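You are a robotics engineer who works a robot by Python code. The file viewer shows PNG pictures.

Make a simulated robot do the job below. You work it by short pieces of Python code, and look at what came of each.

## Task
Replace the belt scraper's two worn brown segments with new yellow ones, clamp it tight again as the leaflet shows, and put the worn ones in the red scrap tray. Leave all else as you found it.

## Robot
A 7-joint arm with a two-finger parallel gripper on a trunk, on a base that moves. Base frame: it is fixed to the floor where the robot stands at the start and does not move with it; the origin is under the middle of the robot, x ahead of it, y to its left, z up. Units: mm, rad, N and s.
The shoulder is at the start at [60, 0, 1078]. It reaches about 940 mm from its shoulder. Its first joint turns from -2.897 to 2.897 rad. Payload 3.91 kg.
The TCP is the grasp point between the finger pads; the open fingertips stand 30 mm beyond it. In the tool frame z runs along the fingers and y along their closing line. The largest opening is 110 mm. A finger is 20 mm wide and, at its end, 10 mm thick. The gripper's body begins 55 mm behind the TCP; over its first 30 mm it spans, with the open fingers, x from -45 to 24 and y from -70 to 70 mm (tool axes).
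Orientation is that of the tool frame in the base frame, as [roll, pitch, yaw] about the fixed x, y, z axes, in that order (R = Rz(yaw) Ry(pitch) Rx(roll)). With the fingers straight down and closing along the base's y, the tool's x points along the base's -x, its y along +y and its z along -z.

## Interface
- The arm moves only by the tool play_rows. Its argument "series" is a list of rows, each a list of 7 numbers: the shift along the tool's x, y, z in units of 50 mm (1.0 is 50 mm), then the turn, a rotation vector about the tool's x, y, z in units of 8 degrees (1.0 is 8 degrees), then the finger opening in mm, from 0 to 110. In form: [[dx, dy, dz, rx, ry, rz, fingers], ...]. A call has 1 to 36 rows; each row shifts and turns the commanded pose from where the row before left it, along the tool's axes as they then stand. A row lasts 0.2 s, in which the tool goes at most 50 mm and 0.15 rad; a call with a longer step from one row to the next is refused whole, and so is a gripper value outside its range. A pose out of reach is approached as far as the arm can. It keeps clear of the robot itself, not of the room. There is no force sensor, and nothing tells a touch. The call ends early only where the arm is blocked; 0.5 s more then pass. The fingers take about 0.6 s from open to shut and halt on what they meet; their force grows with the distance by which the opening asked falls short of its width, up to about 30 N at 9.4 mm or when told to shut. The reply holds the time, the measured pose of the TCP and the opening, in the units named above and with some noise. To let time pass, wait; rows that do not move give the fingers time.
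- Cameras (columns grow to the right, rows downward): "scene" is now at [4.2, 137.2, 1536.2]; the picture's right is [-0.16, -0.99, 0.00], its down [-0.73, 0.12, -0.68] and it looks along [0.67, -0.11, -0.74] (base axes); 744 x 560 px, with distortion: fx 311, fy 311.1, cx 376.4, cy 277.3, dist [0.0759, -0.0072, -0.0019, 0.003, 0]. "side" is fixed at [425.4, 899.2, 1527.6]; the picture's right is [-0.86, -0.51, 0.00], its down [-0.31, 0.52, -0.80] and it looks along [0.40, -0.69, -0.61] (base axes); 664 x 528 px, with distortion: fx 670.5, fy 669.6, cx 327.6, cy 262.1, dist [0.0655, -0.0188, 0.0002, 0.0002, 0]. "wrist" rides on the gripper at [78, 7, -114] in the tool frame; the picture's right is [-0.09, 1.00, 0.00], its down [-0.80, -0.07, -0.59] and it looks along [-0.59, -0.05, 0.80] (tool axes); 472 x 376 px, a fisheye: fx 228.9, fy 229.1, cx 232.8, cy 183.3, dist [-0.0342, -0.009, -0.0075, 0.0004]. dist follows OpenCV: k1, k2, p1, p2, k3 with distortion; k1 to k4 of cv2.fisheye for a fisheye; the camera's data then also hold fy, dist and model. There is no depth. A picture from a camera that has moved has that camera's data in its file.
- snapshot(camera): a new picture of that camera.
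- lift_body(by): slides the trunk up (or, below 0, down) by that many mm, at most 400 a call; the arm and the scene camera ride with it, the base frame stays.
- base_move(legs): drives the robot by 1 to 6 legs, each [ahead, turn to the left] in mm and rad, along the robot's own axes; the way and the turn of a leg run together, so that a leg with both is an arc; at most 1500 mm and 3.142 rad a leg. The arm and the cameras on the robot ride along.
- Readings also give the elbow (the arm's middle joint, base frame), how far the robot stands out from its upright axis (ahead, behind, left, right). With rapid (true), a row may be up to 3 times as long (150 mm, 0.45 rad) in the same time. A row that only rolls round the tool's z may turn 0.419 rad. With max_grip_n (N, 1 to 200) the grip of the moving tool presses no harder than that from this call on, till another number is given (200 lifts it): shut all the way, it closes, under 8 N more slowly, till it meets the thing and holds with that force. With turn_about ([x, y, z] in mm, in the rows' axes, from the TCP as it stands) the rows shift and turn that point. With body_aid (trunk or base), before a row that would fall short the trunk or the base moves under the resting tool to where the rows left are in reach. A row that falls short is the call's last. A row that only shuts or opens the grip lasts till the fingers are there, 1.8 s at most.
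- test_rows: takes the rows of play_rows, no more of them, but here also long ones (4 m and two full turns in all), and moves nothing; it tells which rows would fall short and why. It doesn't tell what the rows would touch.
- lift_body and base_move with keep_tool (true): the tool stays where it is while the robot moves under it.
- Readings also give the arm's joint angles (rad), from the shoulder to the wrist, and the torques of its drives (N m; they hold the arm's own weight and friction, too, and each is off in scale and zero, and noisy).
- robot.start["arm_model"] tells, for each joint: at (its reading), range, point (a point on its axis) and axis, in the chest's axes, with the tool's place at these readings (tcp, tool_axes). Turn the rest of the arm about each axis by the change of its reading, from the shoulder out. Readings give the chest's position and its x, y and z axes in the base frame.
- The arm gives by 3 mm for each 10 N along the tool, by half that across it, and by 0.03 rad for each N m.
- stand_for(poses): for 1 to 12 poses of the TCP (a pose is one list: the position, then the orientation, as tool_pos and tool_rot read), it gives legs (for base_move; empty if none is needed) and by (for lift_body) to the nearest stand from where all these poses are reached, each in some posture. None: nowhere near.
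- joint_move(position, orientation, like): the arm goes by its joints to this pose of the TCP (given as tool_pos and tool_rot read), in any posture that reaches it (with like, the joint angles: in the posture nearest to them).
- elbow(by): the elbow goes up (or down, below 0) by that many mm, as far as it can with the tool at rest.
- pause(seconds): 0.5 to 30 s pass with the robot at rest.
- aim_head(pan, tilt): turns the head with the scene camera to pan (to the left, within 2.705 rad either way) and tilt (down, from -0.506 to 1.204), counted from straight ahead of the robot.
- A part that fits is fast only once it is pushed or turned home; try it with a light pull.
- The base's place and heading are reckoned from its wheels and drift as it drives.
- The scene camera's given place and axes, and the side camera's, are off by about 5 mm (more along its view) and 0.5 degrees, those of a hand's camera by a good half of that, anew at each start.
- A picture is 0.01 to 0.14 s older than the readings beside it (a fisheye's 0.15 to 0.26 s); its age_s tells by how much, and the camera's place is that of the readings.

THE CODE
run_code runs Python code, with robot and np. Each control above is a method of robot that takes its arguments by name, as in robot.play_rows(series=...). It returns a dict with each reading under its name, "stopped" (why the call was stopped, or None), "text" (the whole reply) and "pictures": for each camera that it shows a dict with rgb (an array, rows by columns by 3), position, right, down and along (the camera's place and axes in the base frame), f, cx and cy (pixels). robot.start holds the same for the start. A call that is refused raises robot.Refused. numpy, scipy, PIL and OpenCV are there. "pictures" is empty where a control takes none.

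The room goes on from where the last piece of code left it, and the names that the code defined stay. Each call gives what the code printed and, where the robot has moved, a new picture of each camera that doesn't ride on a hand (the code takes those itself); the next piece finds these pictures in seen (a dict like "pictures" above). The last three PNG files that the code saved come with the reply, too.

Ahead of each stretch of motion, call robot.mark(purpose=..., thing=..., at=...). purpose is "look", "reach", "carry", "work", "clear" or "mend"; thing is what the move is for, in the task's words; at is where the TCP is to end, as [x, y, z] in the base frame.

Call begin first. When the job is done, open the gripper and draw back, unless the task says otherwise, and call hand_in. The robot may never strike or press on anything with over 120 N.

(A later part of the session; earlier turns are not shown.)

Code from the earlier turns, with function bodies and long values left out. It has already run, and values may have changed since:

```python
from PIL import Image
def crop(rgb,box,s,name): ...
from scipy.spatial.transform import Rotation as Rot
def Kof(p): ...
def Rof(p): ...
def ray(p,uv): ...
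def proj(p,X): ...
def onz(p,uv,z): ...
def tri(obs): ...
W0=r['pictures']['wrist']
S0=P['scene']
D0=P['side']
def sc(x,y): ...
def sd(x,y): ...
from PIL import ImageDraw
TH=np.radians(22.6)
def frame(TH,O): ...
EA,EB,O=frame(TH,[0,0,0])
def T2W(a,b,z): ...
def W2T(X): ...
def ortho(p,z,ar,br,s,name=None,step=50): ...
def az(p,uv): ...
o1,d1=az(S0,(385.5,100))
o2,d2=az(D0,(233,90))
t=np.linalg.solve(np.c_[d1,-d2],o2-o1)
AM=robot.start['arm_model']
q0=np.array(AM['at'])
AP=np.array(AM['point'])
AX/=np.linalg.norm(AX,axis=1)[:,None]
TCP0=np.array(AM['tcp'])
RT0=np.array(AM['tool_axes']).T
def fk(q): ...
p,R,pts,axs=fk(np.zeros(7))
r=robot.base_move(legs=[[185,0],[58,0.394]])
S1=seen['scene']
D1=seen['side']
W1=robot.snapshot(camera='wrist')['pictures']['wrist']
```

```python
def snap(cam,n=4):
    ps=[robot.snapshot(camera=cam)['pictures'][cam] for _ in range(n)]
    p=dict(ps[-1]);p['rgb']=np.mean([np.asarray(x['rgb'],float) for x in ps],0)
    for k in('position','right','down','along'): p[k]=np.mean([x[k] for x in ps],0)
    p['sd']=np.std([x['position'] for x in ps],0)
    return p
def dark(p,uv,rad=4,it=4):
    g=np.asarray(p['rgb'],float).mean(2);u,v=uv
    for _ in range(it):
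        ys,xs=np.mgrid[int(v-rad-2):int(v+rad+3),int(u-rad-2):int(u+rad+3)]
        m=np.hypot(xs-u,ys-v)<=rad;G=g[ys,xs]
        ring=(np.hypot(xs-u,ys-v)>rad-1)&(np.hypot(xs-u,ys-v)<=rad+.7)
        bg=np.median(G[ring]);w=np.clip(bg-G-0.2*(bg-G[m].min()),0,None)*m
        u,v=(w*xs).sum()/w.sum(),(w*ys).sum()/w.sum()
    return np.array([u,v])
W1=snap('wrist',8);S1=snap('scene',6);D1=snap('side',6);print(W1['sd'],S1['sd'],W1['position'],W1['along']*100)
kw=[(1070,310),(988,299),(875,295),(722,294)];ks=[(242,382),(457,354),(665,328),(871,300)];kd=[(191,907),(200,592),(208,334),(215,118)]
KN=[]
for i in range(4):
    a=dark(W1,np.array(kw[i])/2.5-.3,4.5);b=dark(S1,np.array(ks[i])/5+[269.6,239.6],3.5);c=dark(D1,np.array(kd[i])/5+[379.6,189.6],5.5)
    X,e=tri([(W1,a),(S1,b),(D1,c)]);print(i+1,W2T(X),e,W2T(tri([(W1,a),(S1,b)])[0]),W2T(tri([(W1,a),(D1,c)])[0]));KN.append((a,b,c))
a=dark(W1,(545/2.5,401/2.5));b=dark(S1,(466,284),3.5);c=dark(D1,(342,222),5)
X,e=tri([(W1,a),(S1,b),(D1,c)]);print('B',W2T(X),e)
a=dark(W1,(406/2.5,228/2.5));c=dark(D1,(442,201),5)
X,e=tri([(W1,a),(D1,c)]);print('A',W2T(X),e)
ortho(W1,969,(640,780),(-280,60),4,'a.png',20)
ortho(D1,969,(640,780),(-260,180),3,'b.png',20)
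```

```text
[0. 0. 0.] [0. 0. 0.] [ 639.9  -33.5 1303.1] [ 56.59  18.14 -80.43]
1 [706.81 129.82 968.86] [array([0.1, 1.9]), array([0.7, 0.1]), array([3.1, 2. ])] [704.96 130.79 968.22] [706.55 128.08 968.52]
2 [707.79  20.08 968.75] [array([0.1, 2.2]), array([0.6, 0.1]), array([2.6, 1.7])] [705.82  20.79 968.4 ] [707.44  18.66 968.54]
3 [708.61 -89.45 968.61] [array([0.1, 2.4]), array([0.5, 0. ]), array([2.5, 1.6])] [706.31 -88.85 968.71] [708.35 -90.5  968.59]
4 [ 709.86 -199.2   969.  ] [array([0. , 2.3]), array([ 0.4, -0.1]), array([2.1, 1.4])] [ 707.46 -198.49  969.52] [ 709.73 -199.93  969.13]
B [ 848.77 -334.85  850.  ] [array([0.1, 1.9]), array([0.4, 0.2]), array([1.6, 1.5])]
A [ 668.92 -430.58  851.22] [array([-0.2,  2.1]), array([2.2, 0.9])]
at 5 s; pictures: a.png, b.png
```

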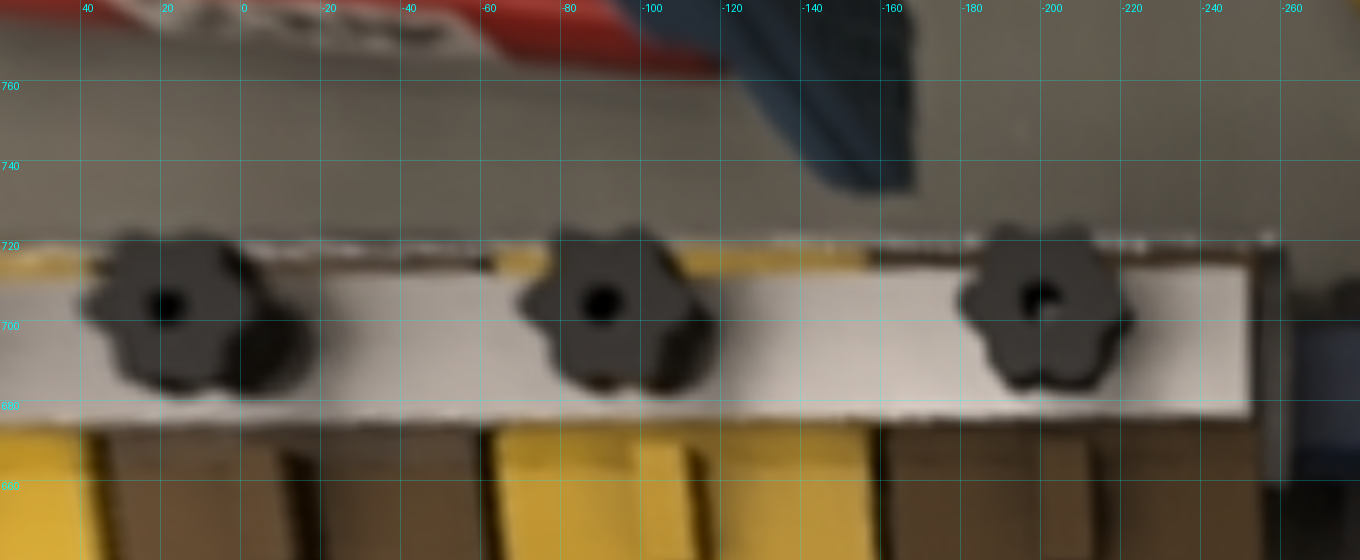

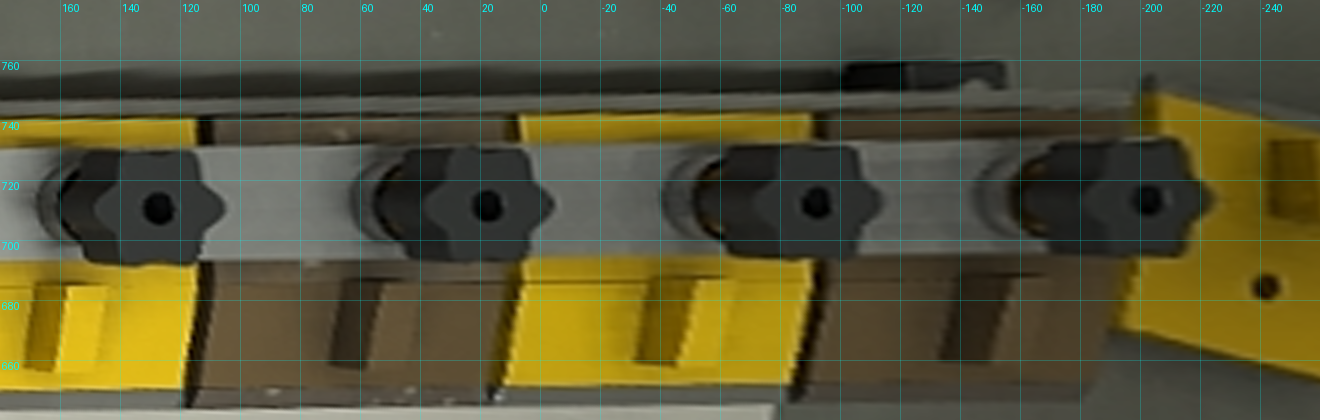

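```python
def Rpsi(psi,tilt=None):
    y=TH+np.radians(psi);x=np.array([np.cos(y),np.sin(y),0]);z=np.array([0,0,-1.])
    R=np.c_[x,np.cross(z,x),z]
    if tilt is not None: R=Rot.from_rotvec(np.radians(tilt[0]*EA+tilt[1]*EB)).as_matrix()@R
    return R
def meas(r): return np.array(r['tool_pos'],float),Rot.from_euler('xyz',r['tool_rot']).as_matrix()
def psi_of(R,near): 
    v=np.degrees(np.arctan2(R[1,0],R[0,0])-TH);return (v-near+180)%360-180+near
class C: pass
C.p=np.array(r['tool_pos'],float);C.R=Rpsi(np.degrees(0.399+np.pi-TH));C.g=110.;C.psi=psi_of(C.R,180);C.tilt=np.zeros(2)
LOG=[];LAST=r
def state(): return np.r_[W2T(C.p),C.psi,C.g]
def rows_for(states,tilts=None):
    p,R=C.p.copy(),C.R.copy();rows=[]
    for i,s in enumerate(states):
        pn=T2W(*s[:3]);Rn=Rpsi(s[3],C.tilt if tilts is None else tilts[i])
        d=R.T@(pn-p)/50;w=np.degrees(Rot.from_matrix(R.T@Rn).as_rotvec())/8
        d[np.abs(d)<1e-7]=0;w[np.abs(w)<1e-7]=0
        rows.append([float(x) for x in (*d,*w,np.clip(s[4],0,110))]);p,R=pn,Rn
    return rows
def report(r,quiet=False):
    p,R=meas(r);e=W2T(p)-W2T(C.p);w=Rot.from_matrix(R@C.R.T).as_rotvec();w=np.degrees([w@EA,w@EB,w[2]])
    LOG.append(dict(t=r['time'],cmd=state(),e=e,w=w,q=np.array(r['joint angles']),tau=np.array(r['joint torques']),g=r['gripper_width'],chest=np.array(r['chest position'])))
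    if not quiet: print('t%.1f cmd'%r['time'],state(),'err',e,'rot',w,'g',r['gripper_width'],'\n    q',np.array(r['joint angles']),'tau',np.array(r['joint torques']),'ch',r['chest position'][2],r['stopped'] or '')
    return e,w
def play(states,quiet=False,tilts=None,**kw):
    global LAST
    states=[np.array(s,float) for s in states]
    for k in range(0,len(states),36):
        ch=states[k:k+36];tl=None if tilts is None else tilts[k:k+36];rows=rows_for(ch,tl)
        r=robot.play_rows(series=rows,**kw);s=ch[-1];LAST=r
        if tl is not None: C.tilt=np.array(tl[-1],float)
        C.p=T2W(*s[:3]);C.psi=s[3];C.g=s[4];C.R=Rpsi(s[3],C.tilt)
        report(r,quiet)
        if r['stopped']: print(r['text']);raise RuntimeError('stopped')
    return r
def path(wps,v=42,w=8.3,blend=25,acc=14,vend=None,start=None):
    """flowing path through waypoints [a,b,z,psi,g]; corners rounded, eased ends"""
    Pn=np.array([state() if start is None else start]+[np.array(x,float) for x in wps])
    L=[max(np.linalg.norm(b[:3]-a[:3]),abs(b[3]-a[3])*v/w,1e-3) for a,b in zip(Pn[:-1],Pn[1:])]
    pts=[Pn[0]]
    for i in range(1,len(Pn)-1):
        bl=blend[i-1] if hasattr(blend,'__len__') else blend
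        f0=min(bl/L[i-1],.5);f1=min(bl/L[i],.5);A=Pn[i]+(Pn[i-1]-Pn[i])*f0;B=Pn[i]+(Pn[i+1]-Pn[i])*f1
        for t in np.linspace(0,1,15): pts.append((1-t)**2*A+2*t*(1-t)*Pn[i]+t*t*B)
    pts.append(Pn[-1]);pts=np.array(pts)
    ds=np.maximum(np.maximum(np.linalg.norm(np.diff(pts[:,:3],axis=0),axis=1),np.abs(np.diff(pts[:,3]))*v/w),1e-6);S=np.r_[0,np.cumsum(ds)]
    ae=acc if vend is None else vend
    for n in range(1,200):
        st=np.array([min(v,acc*(k+.6),ae*(n-k-.4)) for k in range(n)])
        if st.sum()>=S[-1]:break
    s=np.cumsum(st)*S[-1]/st.sum()
    return np.array([np.interp(s,S,pts[:,j]) for j in range(5)]).T
def test(states): 
    out=robot.test_rows(series=rows_for(states[:36]));print(out['text'])
VIEWS=[]
def look(tag=''):
    p=robot.snapshot(camera='wrist')['pictures']['wrist'];p['rgb']=np.asarray(p['rgb']);p['cp']=C.p.copy();p['cR']=C.R.copy();p['mp'],p['mR']=meas(LAST);p['st']=state();p['tag']=tag;p['g']=LAST['gripper_width'];VIEWS.append(p);return p
look('high')
print(state())
st=path([[707,-199,1075,30,64],[707,-199,1025,30,64]],blend=45);print(len(st));test(st)
robot.mark(purpose='reach',thing='star knob 4 (right)',at=list(T2W(707,-199,1025)))
play(st)
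V=look('k4 hover');crop(V['rgb'],(0,0,472,376),2.5,'a.png')
```

```text
[ 655.55 -284.9  1187.5   180.26  110.  ]
22
every row is in reach
t9.4 cmd [ 707. -199. 1025.   30.   64.] err [1.38 1.72 0.7 ] rot [-0.04  0.11  0.05] g 63.9 
    q [-0.24  0.52 -0.63  2.05  0.46  0.71  1.94] tau [ -1.21 -15.71  -2.62  -5.29  -0.18   0.12   0.01] ch 1158.7
at 9 s; pictures: scene, side, a.png
```

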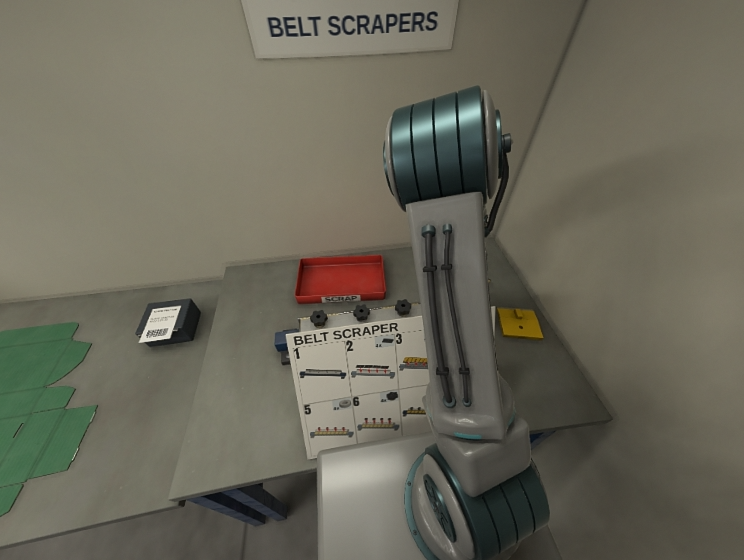

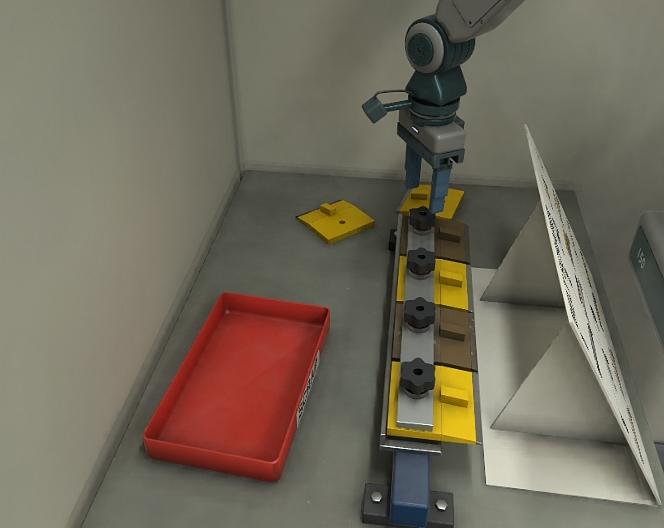

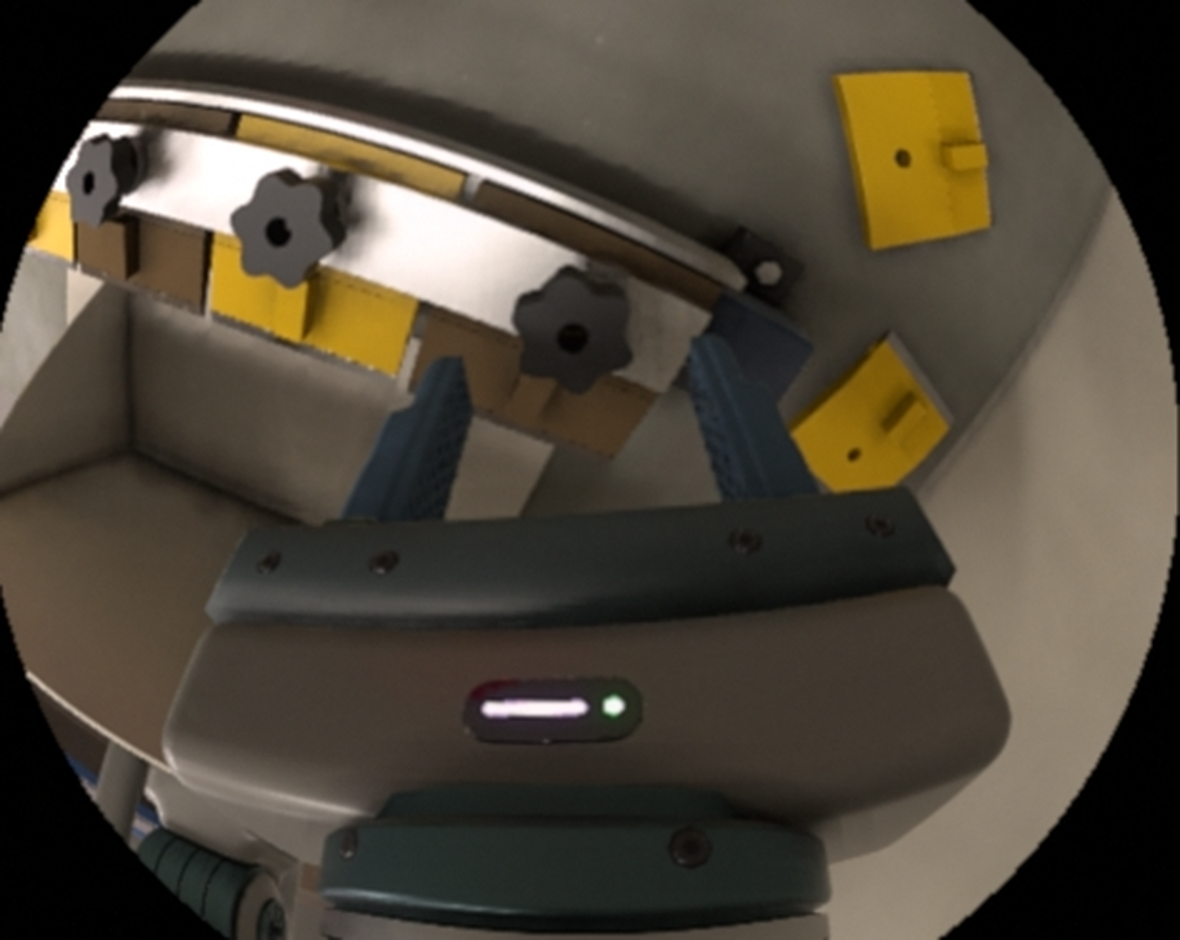

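```python
from scipy.optimize import least_squares
D2=seen['side']
for v in VIEWS:
    print(v['mR'].T@(v['position']-v['mp']), (v['mR'].T@Rof(v).T).ravel())
OBS=[] # (kind, picture, name, uv, sigma)
Wa=VIEWS[0];Wb=VIEWS[1]
for i in range(4):
    OBS.append(('w',Wa,'k%d'%(i+1),KN[i][0],.3 if i<3 else .7));OBS.append(('s',S1,'k%d'%(i+1),KN[i][1],.3));OBS.append(('d',D1,'k%d'%(i+1),KN[i][2],.3))
OBS+=[('w',Wa,'B',dark(W1,(545/2.5,401/2.5)),.3),('s',S1,'B',dark(S1,(466,284),3.5),.4),('d',D1,'B',dark(D1,(342,222),5),.3),('w',Wa,'A',dark(W1,(406/2.5,228/2.5)),.3),('d',D1,'A',dark(D1,(442,201),5),.3),('s',S1,'A',dark(seen['scene'],(520,325),3.5),.4)]
for n,uv,rad in [('k2',(89,182),7),('k3',(279,232),8),('k4',(572,338),9),('B',(903,158),5),('A',(854,455),4.5)]:
    u=dark(Wb,np.array(uv)/2.5-.3,rad);print(n,u);OBS.append(('w',Wb,n,u,.3))
def corr(p,x):
    q=dict(p);R=Rof(p);q['position']=np.array(p['position'])+R.T@x[:3]
    Rn=(R.T@Rot.from_rotvec(np.radians(x[3:6])).as_matrix()).T
    q['right'],q['down'],q['along']=Rn;return q
CAL={'w':np.zeros(6),'s':np.zeros(6),'d':np.zeros(6)};PT={}
def bundle(verbose=True,extra=None):
    names=sorted({o[2] for o in OBS});wv=[]
    for o in OBS:
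        if o[0]=='w' and not any(o[1] is v for v in wv): wv.append(o[1])
    for n in names:
        if n not in PT: PT[n]=tri([(o[1],o[3]) for o in OBS if o[2]==n])[0]
    x0=np.r_[CAL['w'],CAL['s'],CAL['d'],np.concatenate([PT[n] for n in names]),np.zeros(6*len(wv))]
    def unpack(x):
        return dict(w=x[:6],s=x[6:12],d=x[12:18]),{n:x[18+3*i:21+3*i] for i,n in enumerate(names)},x[18+3*len(names):].reshape(-1,6)
    groups={}
    for o in OBS: groups.setdefault(id(o[1]),[]).append(o)
    def f(x):
        c,Pp,dv=unpack(x);res=[c['w']/[2.5,2.5,2.5,.3,.3,.3],c['s']/[5,5,7,.5,.5,.5],c['d']/[7,7,9,.6,.6,.6],(dv/[.5,.5,.5,.1,.1,.1]).ravel()]
        for g in groups.values():
            k,p=g[0][:2];xx=c[k]+(dv[[i for i,v in enumerate(wv) if v is p][0]] if k=='w' else 0)
            uv=proj(corr(p,xx),np.array([Pp[o[2]] for o in g]));res.append(((uv-np.array([o[3] for o in g]))/np.array([o[4] for o in g])[:,None]).ravel())
        K=np.array([Pp['k%d'%i] for i in(1,2,3,4)]);res.append(np.diff(K,2,axis=0).ravel()/.2);res.append(np.diff(K[:,2])/.3);res.append([(Pp['A'][2]-Pp['B'][2])/.5])
        if extra: res.append(extra(c,Pp))
        return np.concatenate(res)
    s=least_squares(f,x0,loss='soft_l1',f_scale=2);c,Pp,dv=unpack(s.x);CAL.update(c);PT.update(Pp)
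    sd=np.sqrt(np.diag(np.linalg.inv(s.jac.T@s.jac)));cs,Ps,_=unpack(sd)
    if verbose:
        print('cost',s.cost,len(s.fun))
        for k in c: print(k,c[k],cs[k])
        for n in names: print(n,W2T(Pp[n]),Ps[n])
    return s
s=bundle()
def cw(p): return corr(p,CAL['w'])
def cd(p): return corr(p,CAL['d'])
def mark(p,box,s,pts,name,lines=()):
    im=Image.fromarray(np.clip(np.asarray(p['rgb']),0,255).astype(np.uint8)).crop(box);im=im.resize((int(im.width*s),int(im.height*s)),Image.BICUBIC);d=ImageDraw.Draw(im)
    f=lambda X:(proj(p,np.array(X).reshape(-1,3)).reshape(-1,2)+.5-np.array(box[:2]))*s
    if len(pts):
        for u,v in f(pts): d.ellipse([u-2,v-2,u+2,v+2],fill=(255,0,0))
    for L in lines: d.line([tuple(x) for x in f(L)],fill=(0,255,0))
    if name: im.save(name)
    return im
def tips(v): return [v['mp']+v['mR']@np.array([x,sg*(v['g']/2+y),30]) for x in(-10,10) for sg in(-1,1) for y in(0,10)]
mark(cw(Wb),(150,90,330,210),6,tips(Wb),'a.png')
mark(cd(D2),(350,60,490,240),6,tips(Wb),'b.png')
```

```text
[  77.86    8.46 -115.44] [-0.09 -0.8  -0.59  1.   -0.07 -0.05  0.   -0.6   0.8 ]
[  76.99    7.19 -114.56] [-0.09 -0.8  -0.59  1.   -0.07 -0.05 -0.   -0.59  0.8 ]
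k2 [34.99 72.74]
k3 [110.62  92.62]
k4 [228.68 135.25]
B [360.65  62.94]
A [341.1  181.45]
cost 3.3692461562581038 86
w [ 1.47 -0.39  0.06  0.02  0.01  0.07] [0.92 1.63 1.97 0.16 0.16 0.18]
s [-0.5   1.61 -1.89 -0.27 -0.04  0.07] [3.37 3.77 4.25 0.26 0.22 0.21]
d [  2.75   0.84 -11.79  -0.4    0.11  -0.03] [3.73 4.18 5.84 0.21 0.19 0.25]
A [ 665.19 -429.53  844.08] [1.06 1.22 3.29]
B [ 846.21 -333.1   844.04] [1.27 1.01 3.3 ]
k1 [703.76 133.71 964.75] [1.58 2.03 2.69]
k2 [704.55  23.47 964.73] [1.18 1.49 2.67]
k3 [705.34 -86.77 964.72] [0.85 1.01 2.67]
k4 [ 706.16 -197.03  964.73] [0.68 0.71 2.67]
at 9 s; pictures: a.png, b.png
```

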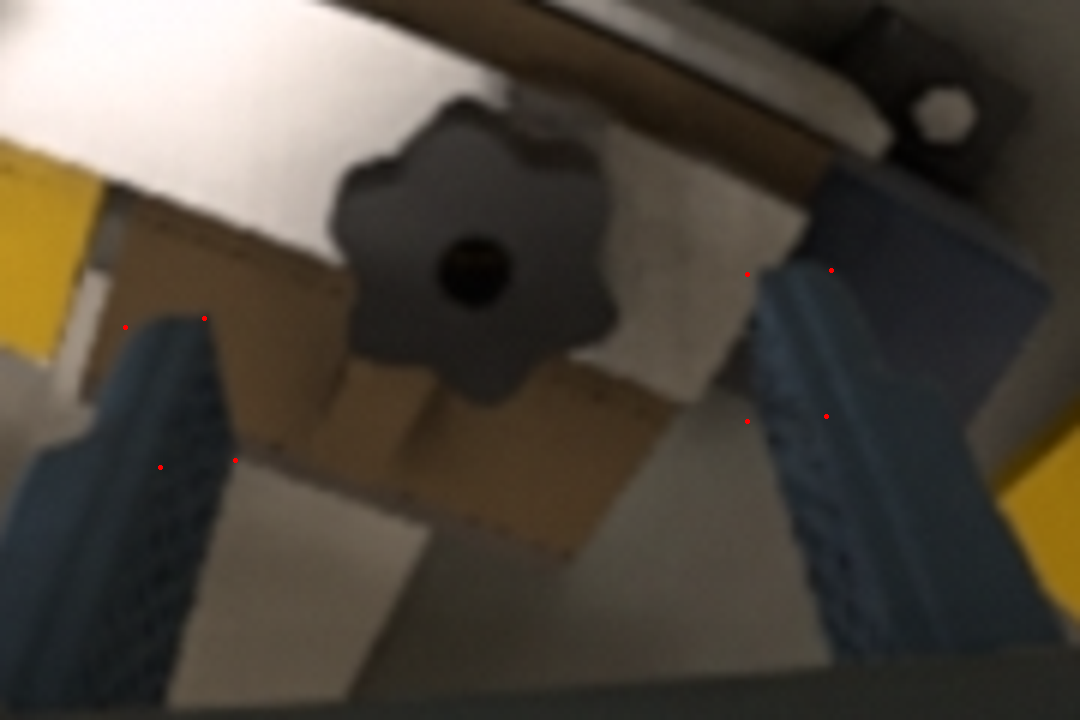

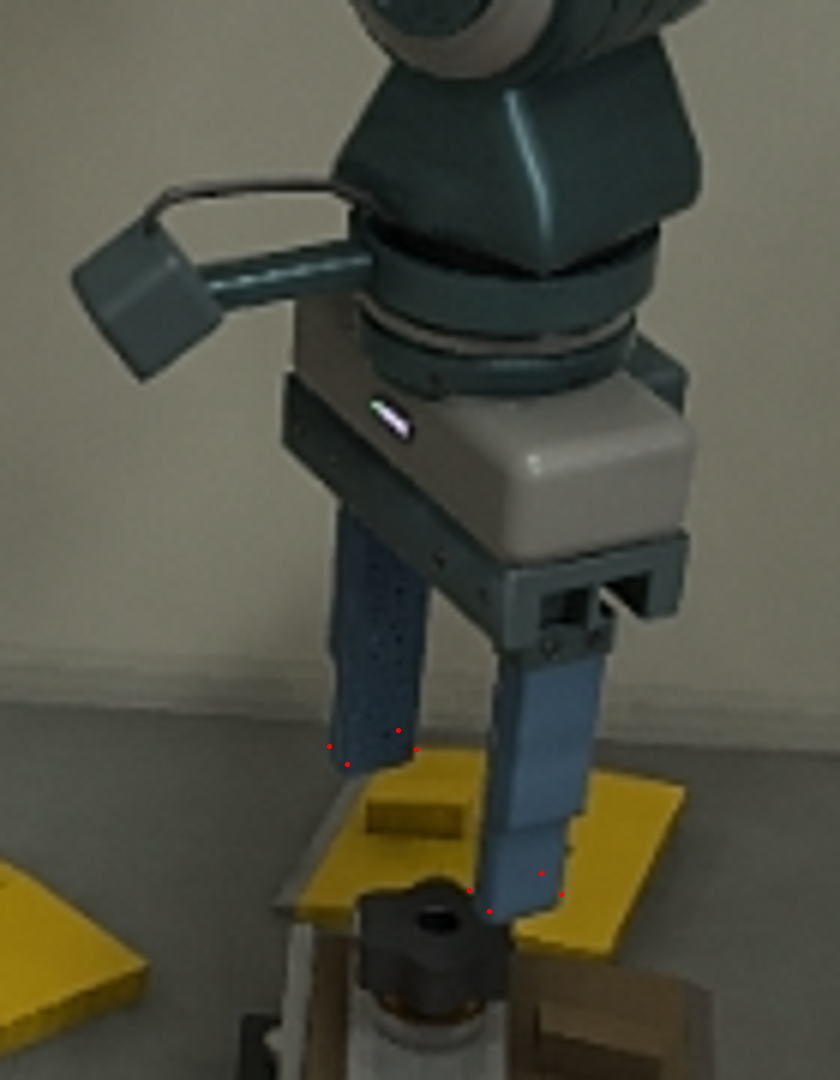

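```python
def onb(p,uv,b):
    d=ray(p,uv);o=np.array(p['position'],float);t=(b-W2T(o)[1])/(d@EB);return o+t*d
for uv in [(72,275),(143,382),(150,215)]:
    for b in(-165,-150,-135):
        X=onb(cd(D2),np.array(uv)/6+[349.6,59.6],b);print(uv,b,Wb['mR'].T@(X-Wb['mp']))
print('leaflet',W2T(tri([(cd(D1),(526,125)),(cw(Wa),(686/2.5,91/2.5)),(corr(S1,CAL['s']),(494.7,305.8))])[0]),W2T(tri([(cd(D1),(568,320)),(corr(S1,CAL['s']),(285.4,333.2))])[0]))
robot.mark(purpose='reach',thing='star knob 4 (right)',at=list(T2W(705.3,-198.3,978)))
play(path([[705.3,-198.3,978,30,64]]))
V=look('k4 down');mark(cw(V),(130,70,350,220),5,tips(V)+[PT['k4']],'a.png')
```

```text
(72, 275) -165 [  98.21   19.63 -124.24]
(72, 275) -150 [ 104.64    6.02 -131.1 ]
(72, 275) -135 [ 111.07   -7.58 -137.96]
(143, 382) -165 [ 83.54  11.12 -99.4 ]
(143, 382) -150 [  90.23   -2.33 -106.71]
(143, 382) -135 [  96.92  -15.79 -114.01]
(150, 215) -165 [  83.68   11.23 -139.33]
(150, 215) -150 [  90.37   -2.22 -145.92]
(150, 215) -135 [  97.06  -15.68 -152.51]
leaflet [ 574.72 -240.03 1100.45] [ 573.35  179.25 1102.45]
t10.6 cmd [ 705.3 -198.3  978.    30.    64. ] err [0.14 0.19 1.4 ] rot [-0.07  0.16  0.05] g 63.9 
    q [-0.18  0.6  -0.56  2.08  0.55  0.61  1.86] tau [ -0.56 -16.98  -2.12  -4.74  -0.14   0.06   0.02] ch 1158.7
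at 11 s; pictures: scene, side, a.png
```

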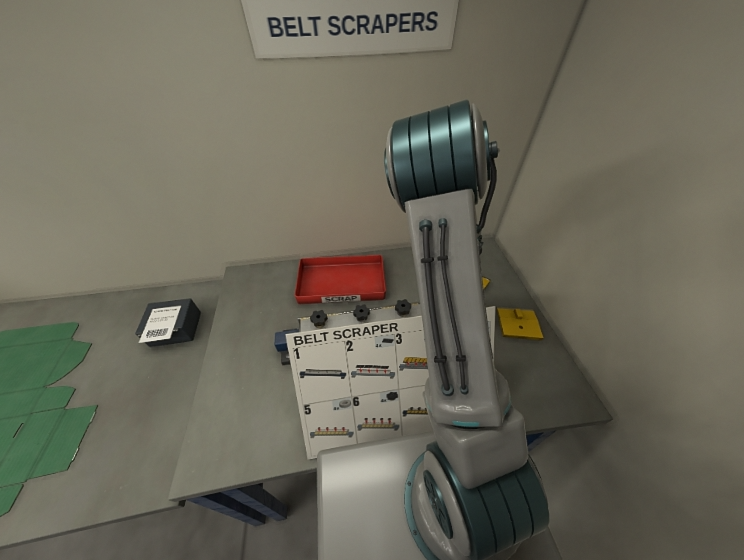

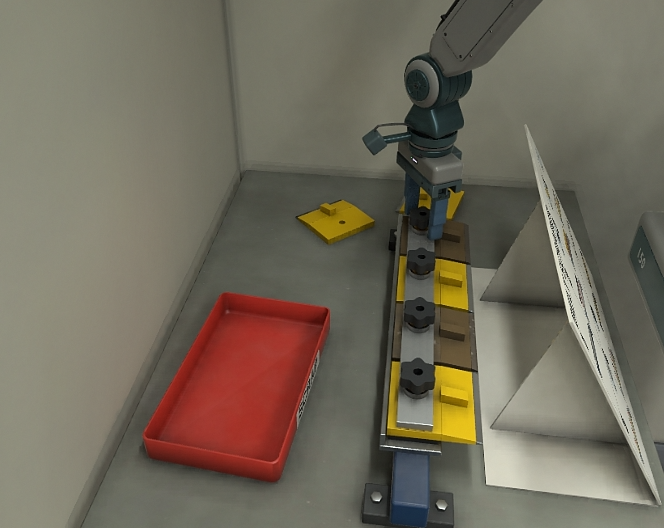

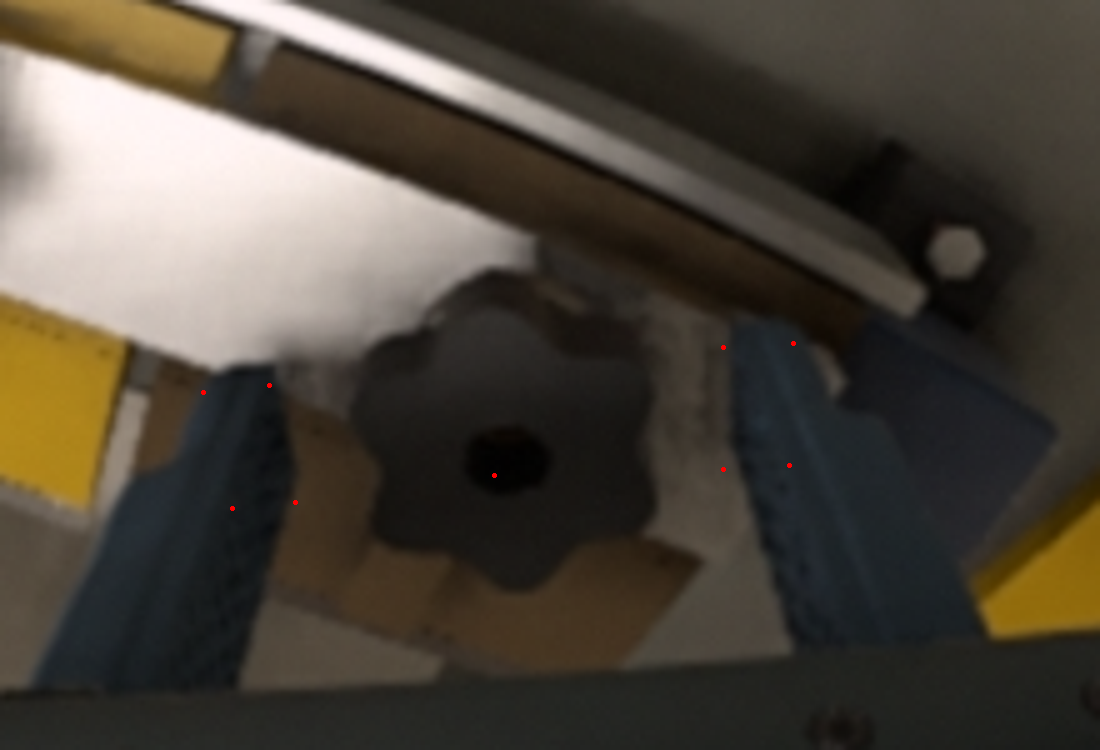

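```python
CT=np.mean([v['cR'].T@(v['position']-v['cp']) for v in VIEWS],0)
CRm=Rot.from_matrix([v['mR'].T@Rof(v).T for v in VIEWS]).mean().as_matrix()
print(CT,[v['cR'].T@(v['position']-v['cp']) for v in VIEWS])
CT=np.array([78,7,-114.3])
def nominal(v):
    v['position0']=v.get('position0',v['position']);v['position']=v['cp']+v['cR']@CT;v['right'],v['down'],v['along']=(v['cR']@CRm).T;return v
for v in VIEWS: nominal(v)
_look=look
def look(tag=''): return nominal(_look(tag))
def tips(v): return [v['cp']+v['cR']@np.array([x,sg*(v['g']/2+y),30]) for x in(-10,10) for sg in(-1,1) for y in(0,10)]
def autoobs(v,names,sig=.3,rads={'k':7.5,'A':6.5,'B':6.5}):
    p=cw(v)
    for n in names:
        uv=proj(p,PT[n]);rad=rads[n[0]]*229/np.linalg.norm(PT[n]-p['position'])*1.1+1
        if not(rad+4<uv[0]<468-rad and rad+4<uv[1]<200): continue
        u=dark(v,uv,rad);print(n,u,u-uv);OBS.append(('w',v,n,u,sig))
autoobs(V,['k4','k3','A','B'])
s=bundle()
a=mark(cw(V),(130,70,350,220),5,tips(V)+[PT['k4']],'a.png')
mark(cw(V),(0,0,472,376),2.5,[PT[n] for n in PT],'c.png')
mark(cd(seen['side']),(350,110,490,260),6,tips(V)+[PT['k4']],'b.png')
```

```text
[  78.82    7.38 -114.83] [array([  77.63,    8.42, -115.6 ]), array([  79.29,    6.37, -115.1 ]), array([  79.55,    7.35, -113.8 ])]
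k4 [231.01 161.96] [ 2.11 -0.68]
k3 [ 83.16 108.26] [ 2.48 -0.84]
A [349.64 197.55] [-2.97 -0.53]
B [379.91  68.14] [0.42 0.26]
cost 18.67780025766082 100
w [ 1.01 -0.85 -0.38 -0.06  0.08  0.1 ] [0.88 1.61 1.97 0.15 0.16 0.18]
s [ 0.05  2.88 -3.45 -0.22 -0.06  0.14] [3.34 3.85 4.15 0.27 0.22 0.21]
d [  1.9    1.72 -14.28  -0.38   0.14   0.13] [3.72 4.   5.54 0.2  0.19 0.25]
A [ 664.38 -429.99  842.76] [1.   1.1  3.01]
B [ 846.4  -334.44  842.75] [1.11 0.96 3.01]
k1 [704.09 134.08 963.14] [1.53 1.87 2.56]
k2 [704.69  23.38 963.13] [1.14 1.38 2.55]
k3 [705.29 -87.3  963.13] [0.81 0.94 2.54]
k4 [ 705.93 -198.01  963.14] [0.63 0.66 2.54]
at 11 s; pictures: a.png, c.png, b.png
```

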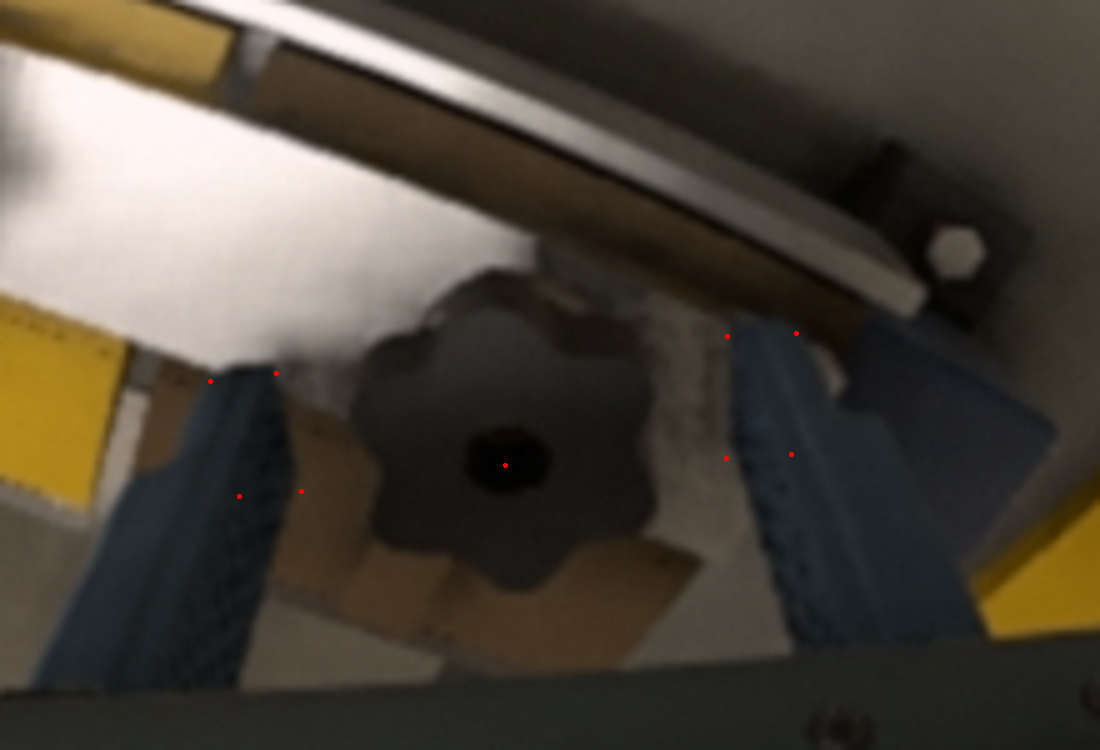

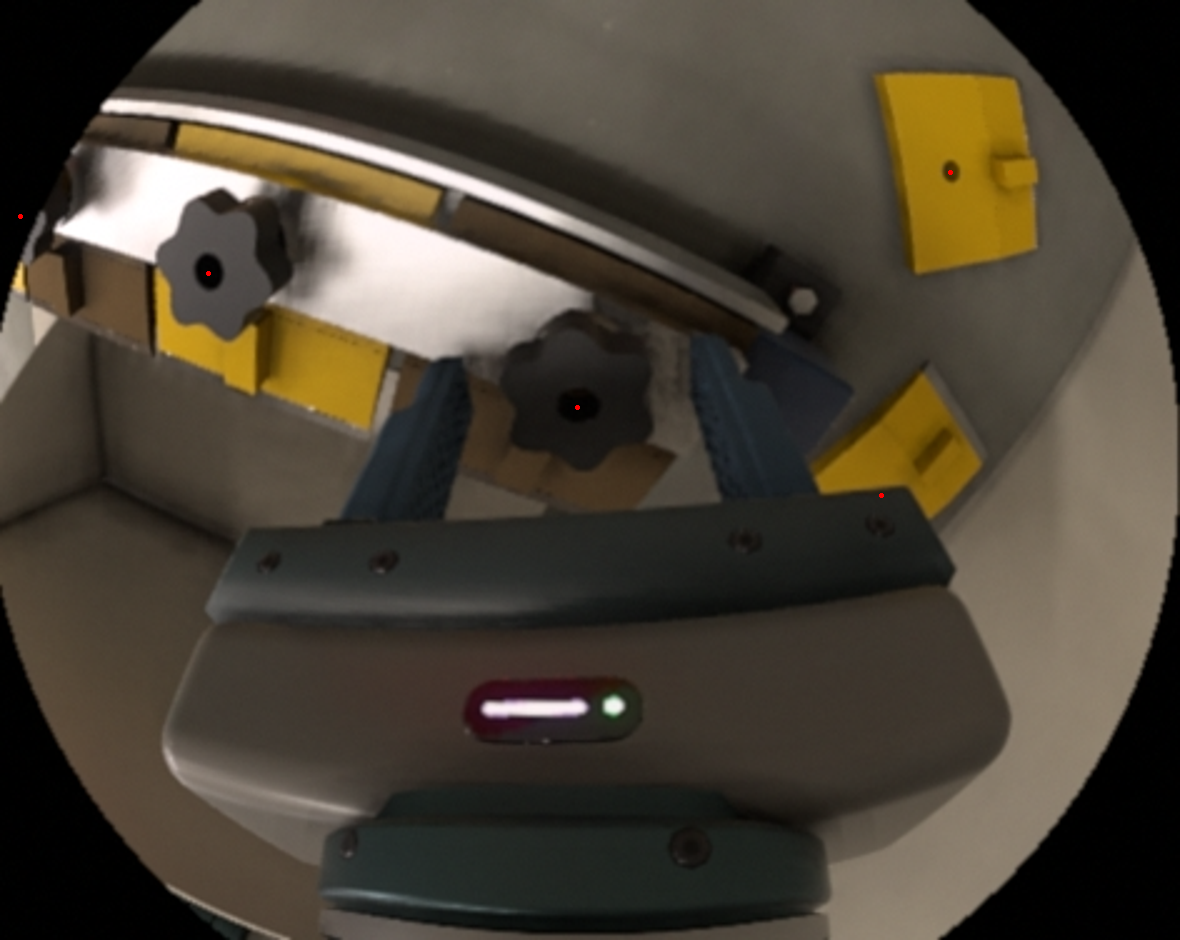

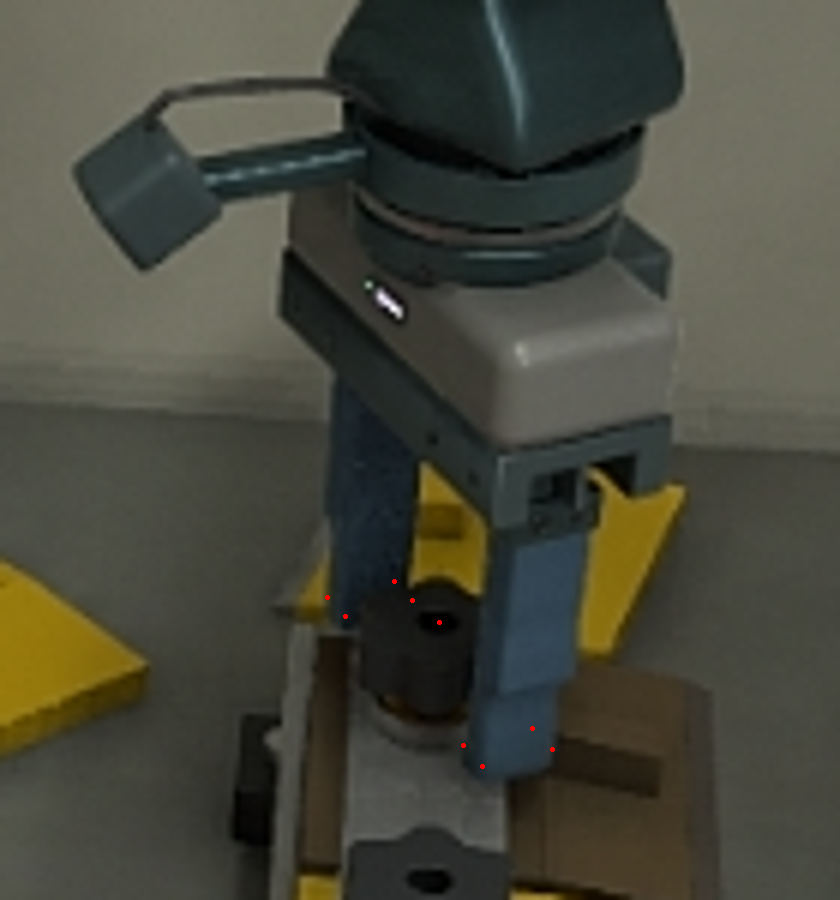

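```python
OBS[:]=[o for o in OBS if not(o[1] is V and o[2]=='A')]
TOBS=[('w',V,V['cp']+V['cR']@np.array(t),np.array(u)/5+[129.5,69.5],.8) for t,u in [((10,-32,30),(273,364)),((10,32,30),(733,319)),((-10,-32,30),(295,480)),((-10,32,30),(734,442))]]
TOBS+=[('d',seen['side'],V['cp']+V['cR']@np.array(t),np.array(u)/6+[349.5,109.5],.6) for t,u in [((10,-42,30),(483,781)),((-10,-42,30),(555,762))]]
def extra(c,Pp): return np.concatenate([(proj(corr(p,c[k]),X)-uv)/sg for k,p,X,uv,sg in TOBS])
s=bundle(extra=extra)
def roll(psi1,g=None,first=(),step=23.5,last=(12,)):
    s0=state();sg=np.sign(psi1-s0[3]);tot=abs(psi1-s0[3]);rest=tot-sum(first)-sum(last)
    n=int(np.ceil(rest/step));d=np.r_[first,[rest/n]*n,last];out=np.tile(s0,(len(d),1));out[:,3]=s0[3]+sg*np.cumsum(d)
    if g is not None: out[:,4]=g
    return out
def grip(g,**kw):
    s=state();s[4]=g;return play([s],**kw)
test(roll(330))
robot.mark(purpose='work',thing='star knob 4 (right)',at=list(C.p))
grip(0)
V=look('k4 grip');a=mark(cw(V),(130,70,350,220),4,[PT['k4']],'a.png')
play(roll(300,first=(4,9,16)))
V=look('k4 s1');mark(cw(V),(0,0,472,376),2.5,[PT[n] for n in PT],'c.png')
```

```text
cost 11.21063081038286 110
w [ 1.35  1.5   0.17  0.12 -0.03  0.15] [0.55 0.53 1.06 0.15 0.15 0.17]
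s [ 0.95  1.35  2.46 -0.25  0.05  0.17] [3.24 3.63 3.68 0.26 0.22 0.2 ]
d [ 2.62 -2.44 -5.32 -0.45  0.19  0.04] [3.35 3.4  4.8  0.19 0.18 0.24]
A [ 664.56 -429.67  845.65] [0.98 1.06 1.44]
B [ 844.75 -334.29  845.63] [0.98 0.91 1.45]
k1 [704.01 130.03 966.  ] [1.22 1.41 0.8 ]
k2 [704.55  20.5  965.96] [0.86 1.01 0.74]
k3 [705.08 -89.01 965.94] [0.55 0.67 0.72]
k4 [ 705.63 -198.49  965.95] [0.43 0.52 0.73]
every row is in reach
t11.5 cmd [ 705.3 -198.3  978.    30.     0. ] err [ 0.25 -0.07  1.5 ] rot [-0.14  0.05  0.05] g 38.6 
    q [-0.18  0.6  -0.56  2.08  0.55  0.61  1.86] tau [ -0.83 -16.42  -2.37  -4.75  -0.17  -0.04   0.05] ch 1158.7 
t14.7 cmd [ 705.3 -198.3  978.   300.     0. ] err [1.3 0.9 3.1] rot [0.1  0.29 0.22] g 38.6 
    q [ 0.78  0.62  0.62  2.08 -0.61  0.63 -1.83] tau [  0.57 -14.81   3.33  -4.89  -0.55   0.3    0.02] ch 1158.7
at 15 s; pictures: scene, side, a.png, c.png
```

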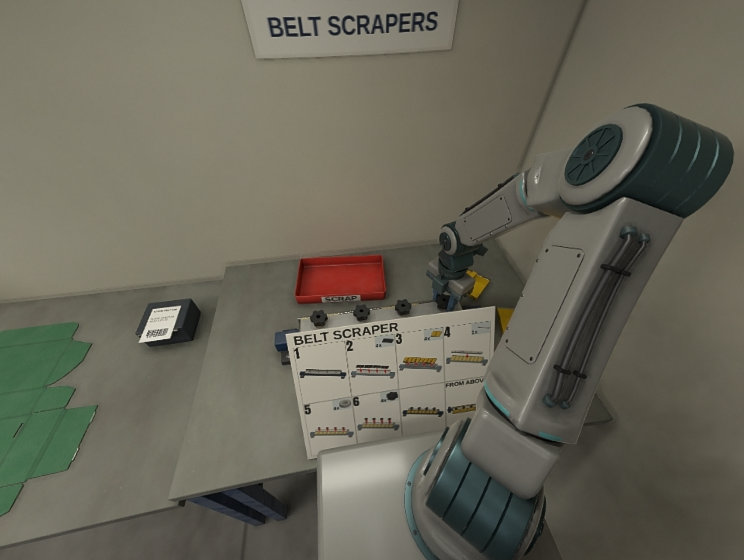

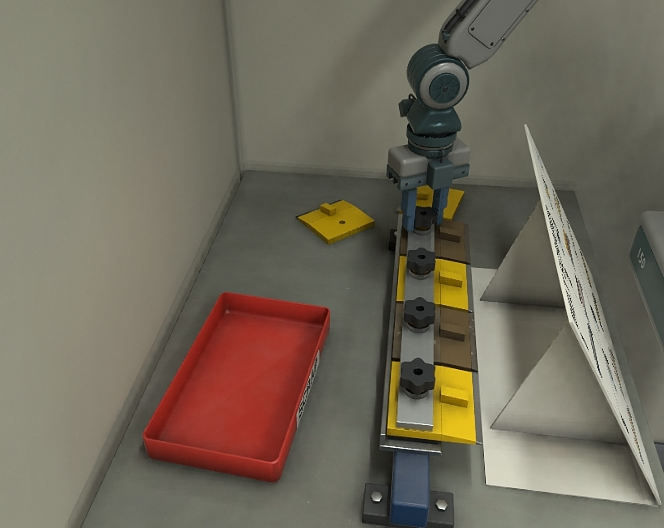

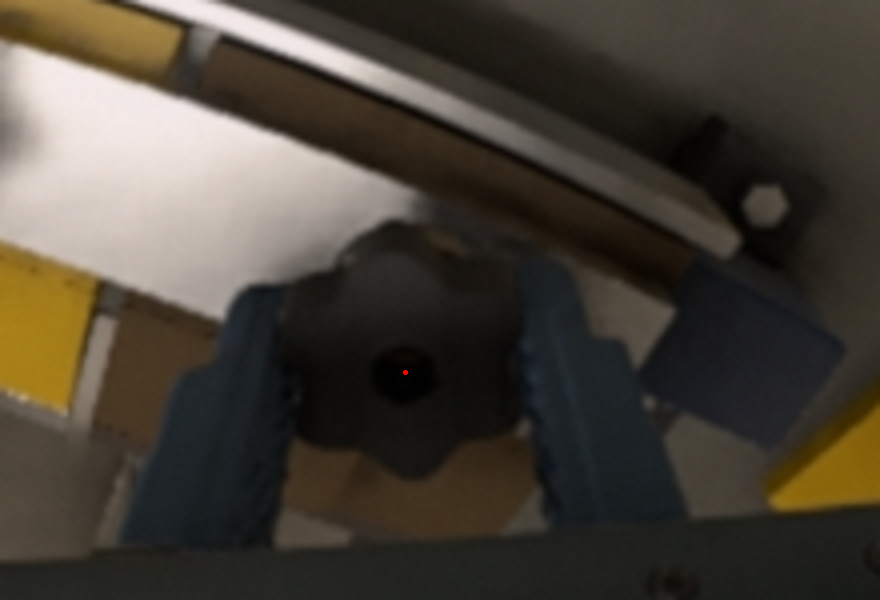

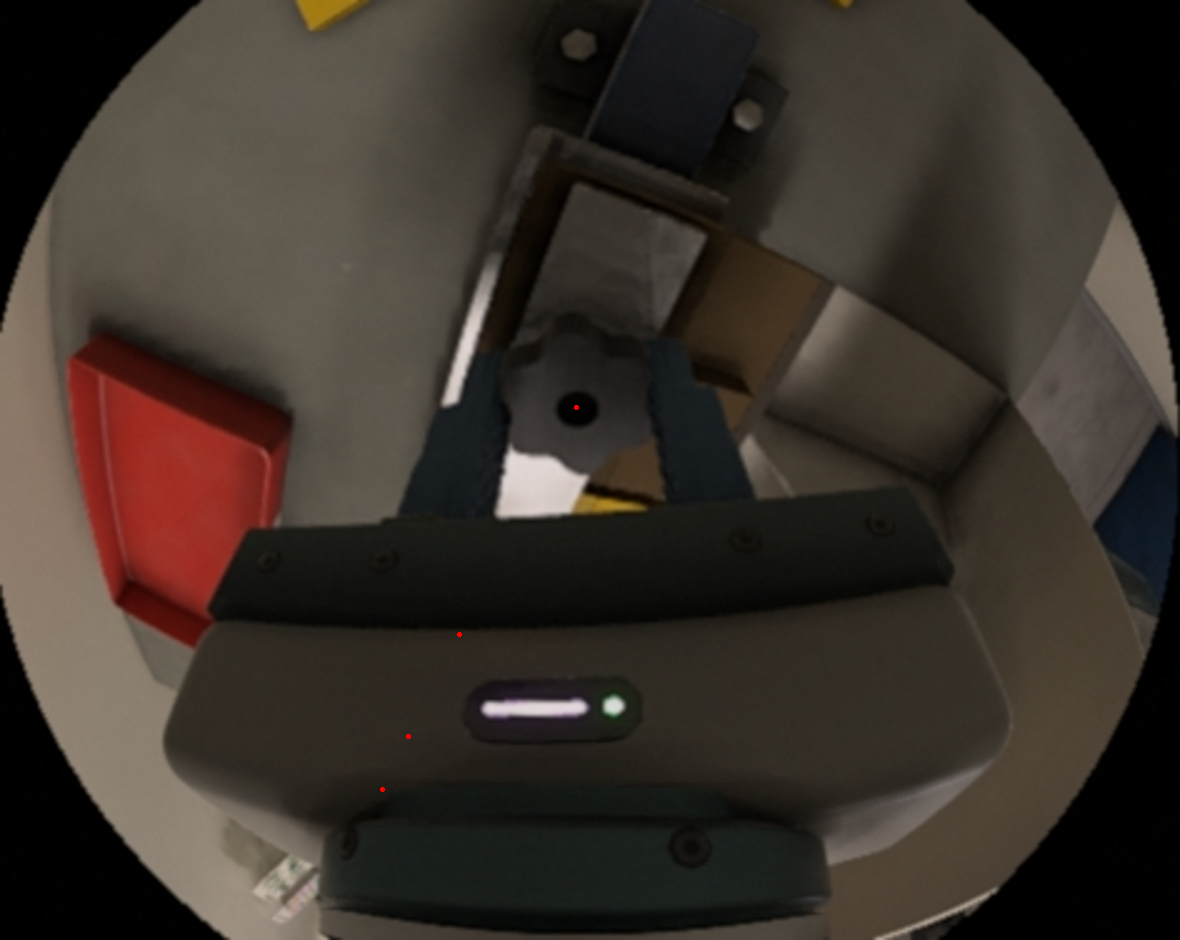

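```python
print('elbow',W2T(LAST['elbow']))
def to(a=None,b=None,z=None,psi=None,g=None):
    s=state()
    for i,x in enumerate((a,b,z,psi,g)):
        if x is not None: s[i]=x
    return s
play([to(z=983)])
V=look('k4 pull');print(dark(V,(231,163),10))
```

```text
elbow [ 478.59 -236.7  1446.6 ]
t15.1 cmd [ 705.3 -198.3  983.   300.     0. ] err [ 1.3  0.9 -1.9] rot [0.09 0.29 0.33] g 38.6 
    q [ 0.78  0.62  0.62  2.08 -0.61  0.63 -1.84] tau [  0.96 -21.16   4.75  -6.75  -0.32   0.51   0.03] ch 1157.8 
[230.76 163.12]
at 15 s; pictures: scene, side
```

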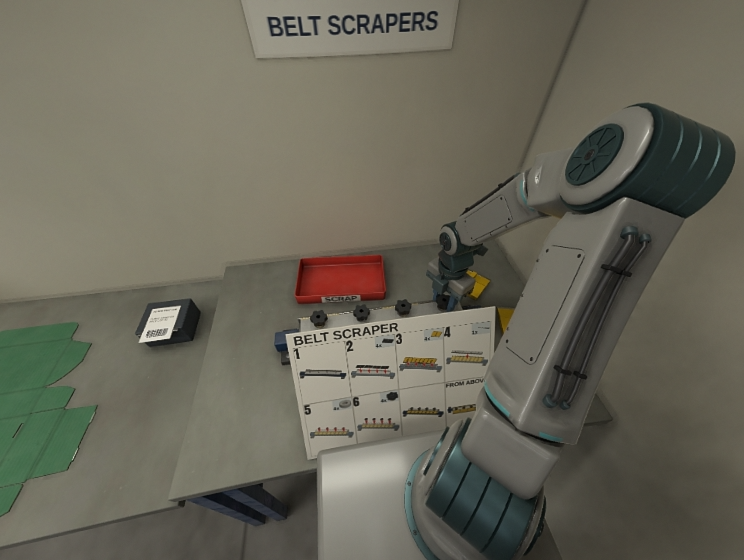

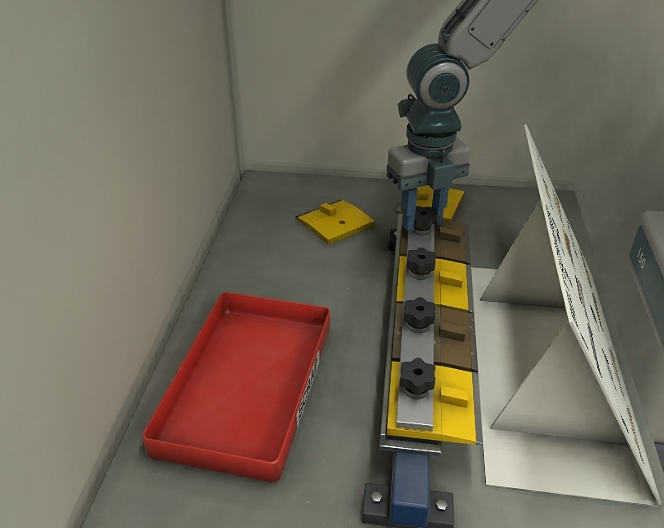

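```python
def rollfrom(s0,psi1,first=(10,),last=(10,),step=23.8,dz0=0,dz1=0):
    s0=np.array(s0,float);sg=np.sign(psi1-s0[3]);rest=abs(psi1-s0[3])-sum(first)-sum(last)
    n=int(np.ceil(rest/step));d=np.r_[first,[rest/n]*n,last];out=np.tile(s0,(len(d),1));out[:,3]=s0[3]+sg*np.cumsum(d)
    out[:,2]+=dz0;out[-1,2]+=dz1
    return out
def wth(s,**k):
    s=np.array(s,float).copy()
    for n,x in k.items(): s['a b z psi g'.split().index(n)]=x
    return s
s0=to(z=980.3);s1=wth(s0,g=56);back=rollfrom(s1,0);s2=wth(back[-1],g=0);fw=rollfrom(s2,360,first=(8,),last=(8,),dz0=1.5,dz1=4.5)
test(np.vstack([[s0,s1],back,[s2],fw]))
play(np.vstack([[s0,s1],back]));V=look('k4 back');print('elbow',W2T(LAST['elbow']));print(dark(V,(231,163),10))
a=mark(cw(V),(0,0,472,376),2.5,[PT[n] for n in PT],'a.png')
```

```text
every row is in reach
t19.0 cmd [ 705.3 -198.3  980.3    0.    56. ] err [-0.87  1.15  1.6 ] rot [-0.15 -0.    0.09] g 56.1 
    q [-0.3   0.65 -0.71  2.08  0.69  0.66  2.27] tau [ -0.46 -16.84  -3.02  -4.39  -0.23   0.07   0.01] ch 1157.6 
elbow [ 532.65  -27.72 1444.5 ]
[230.7  162.57]
at 19 s; pictures: scene, side, a.png
```

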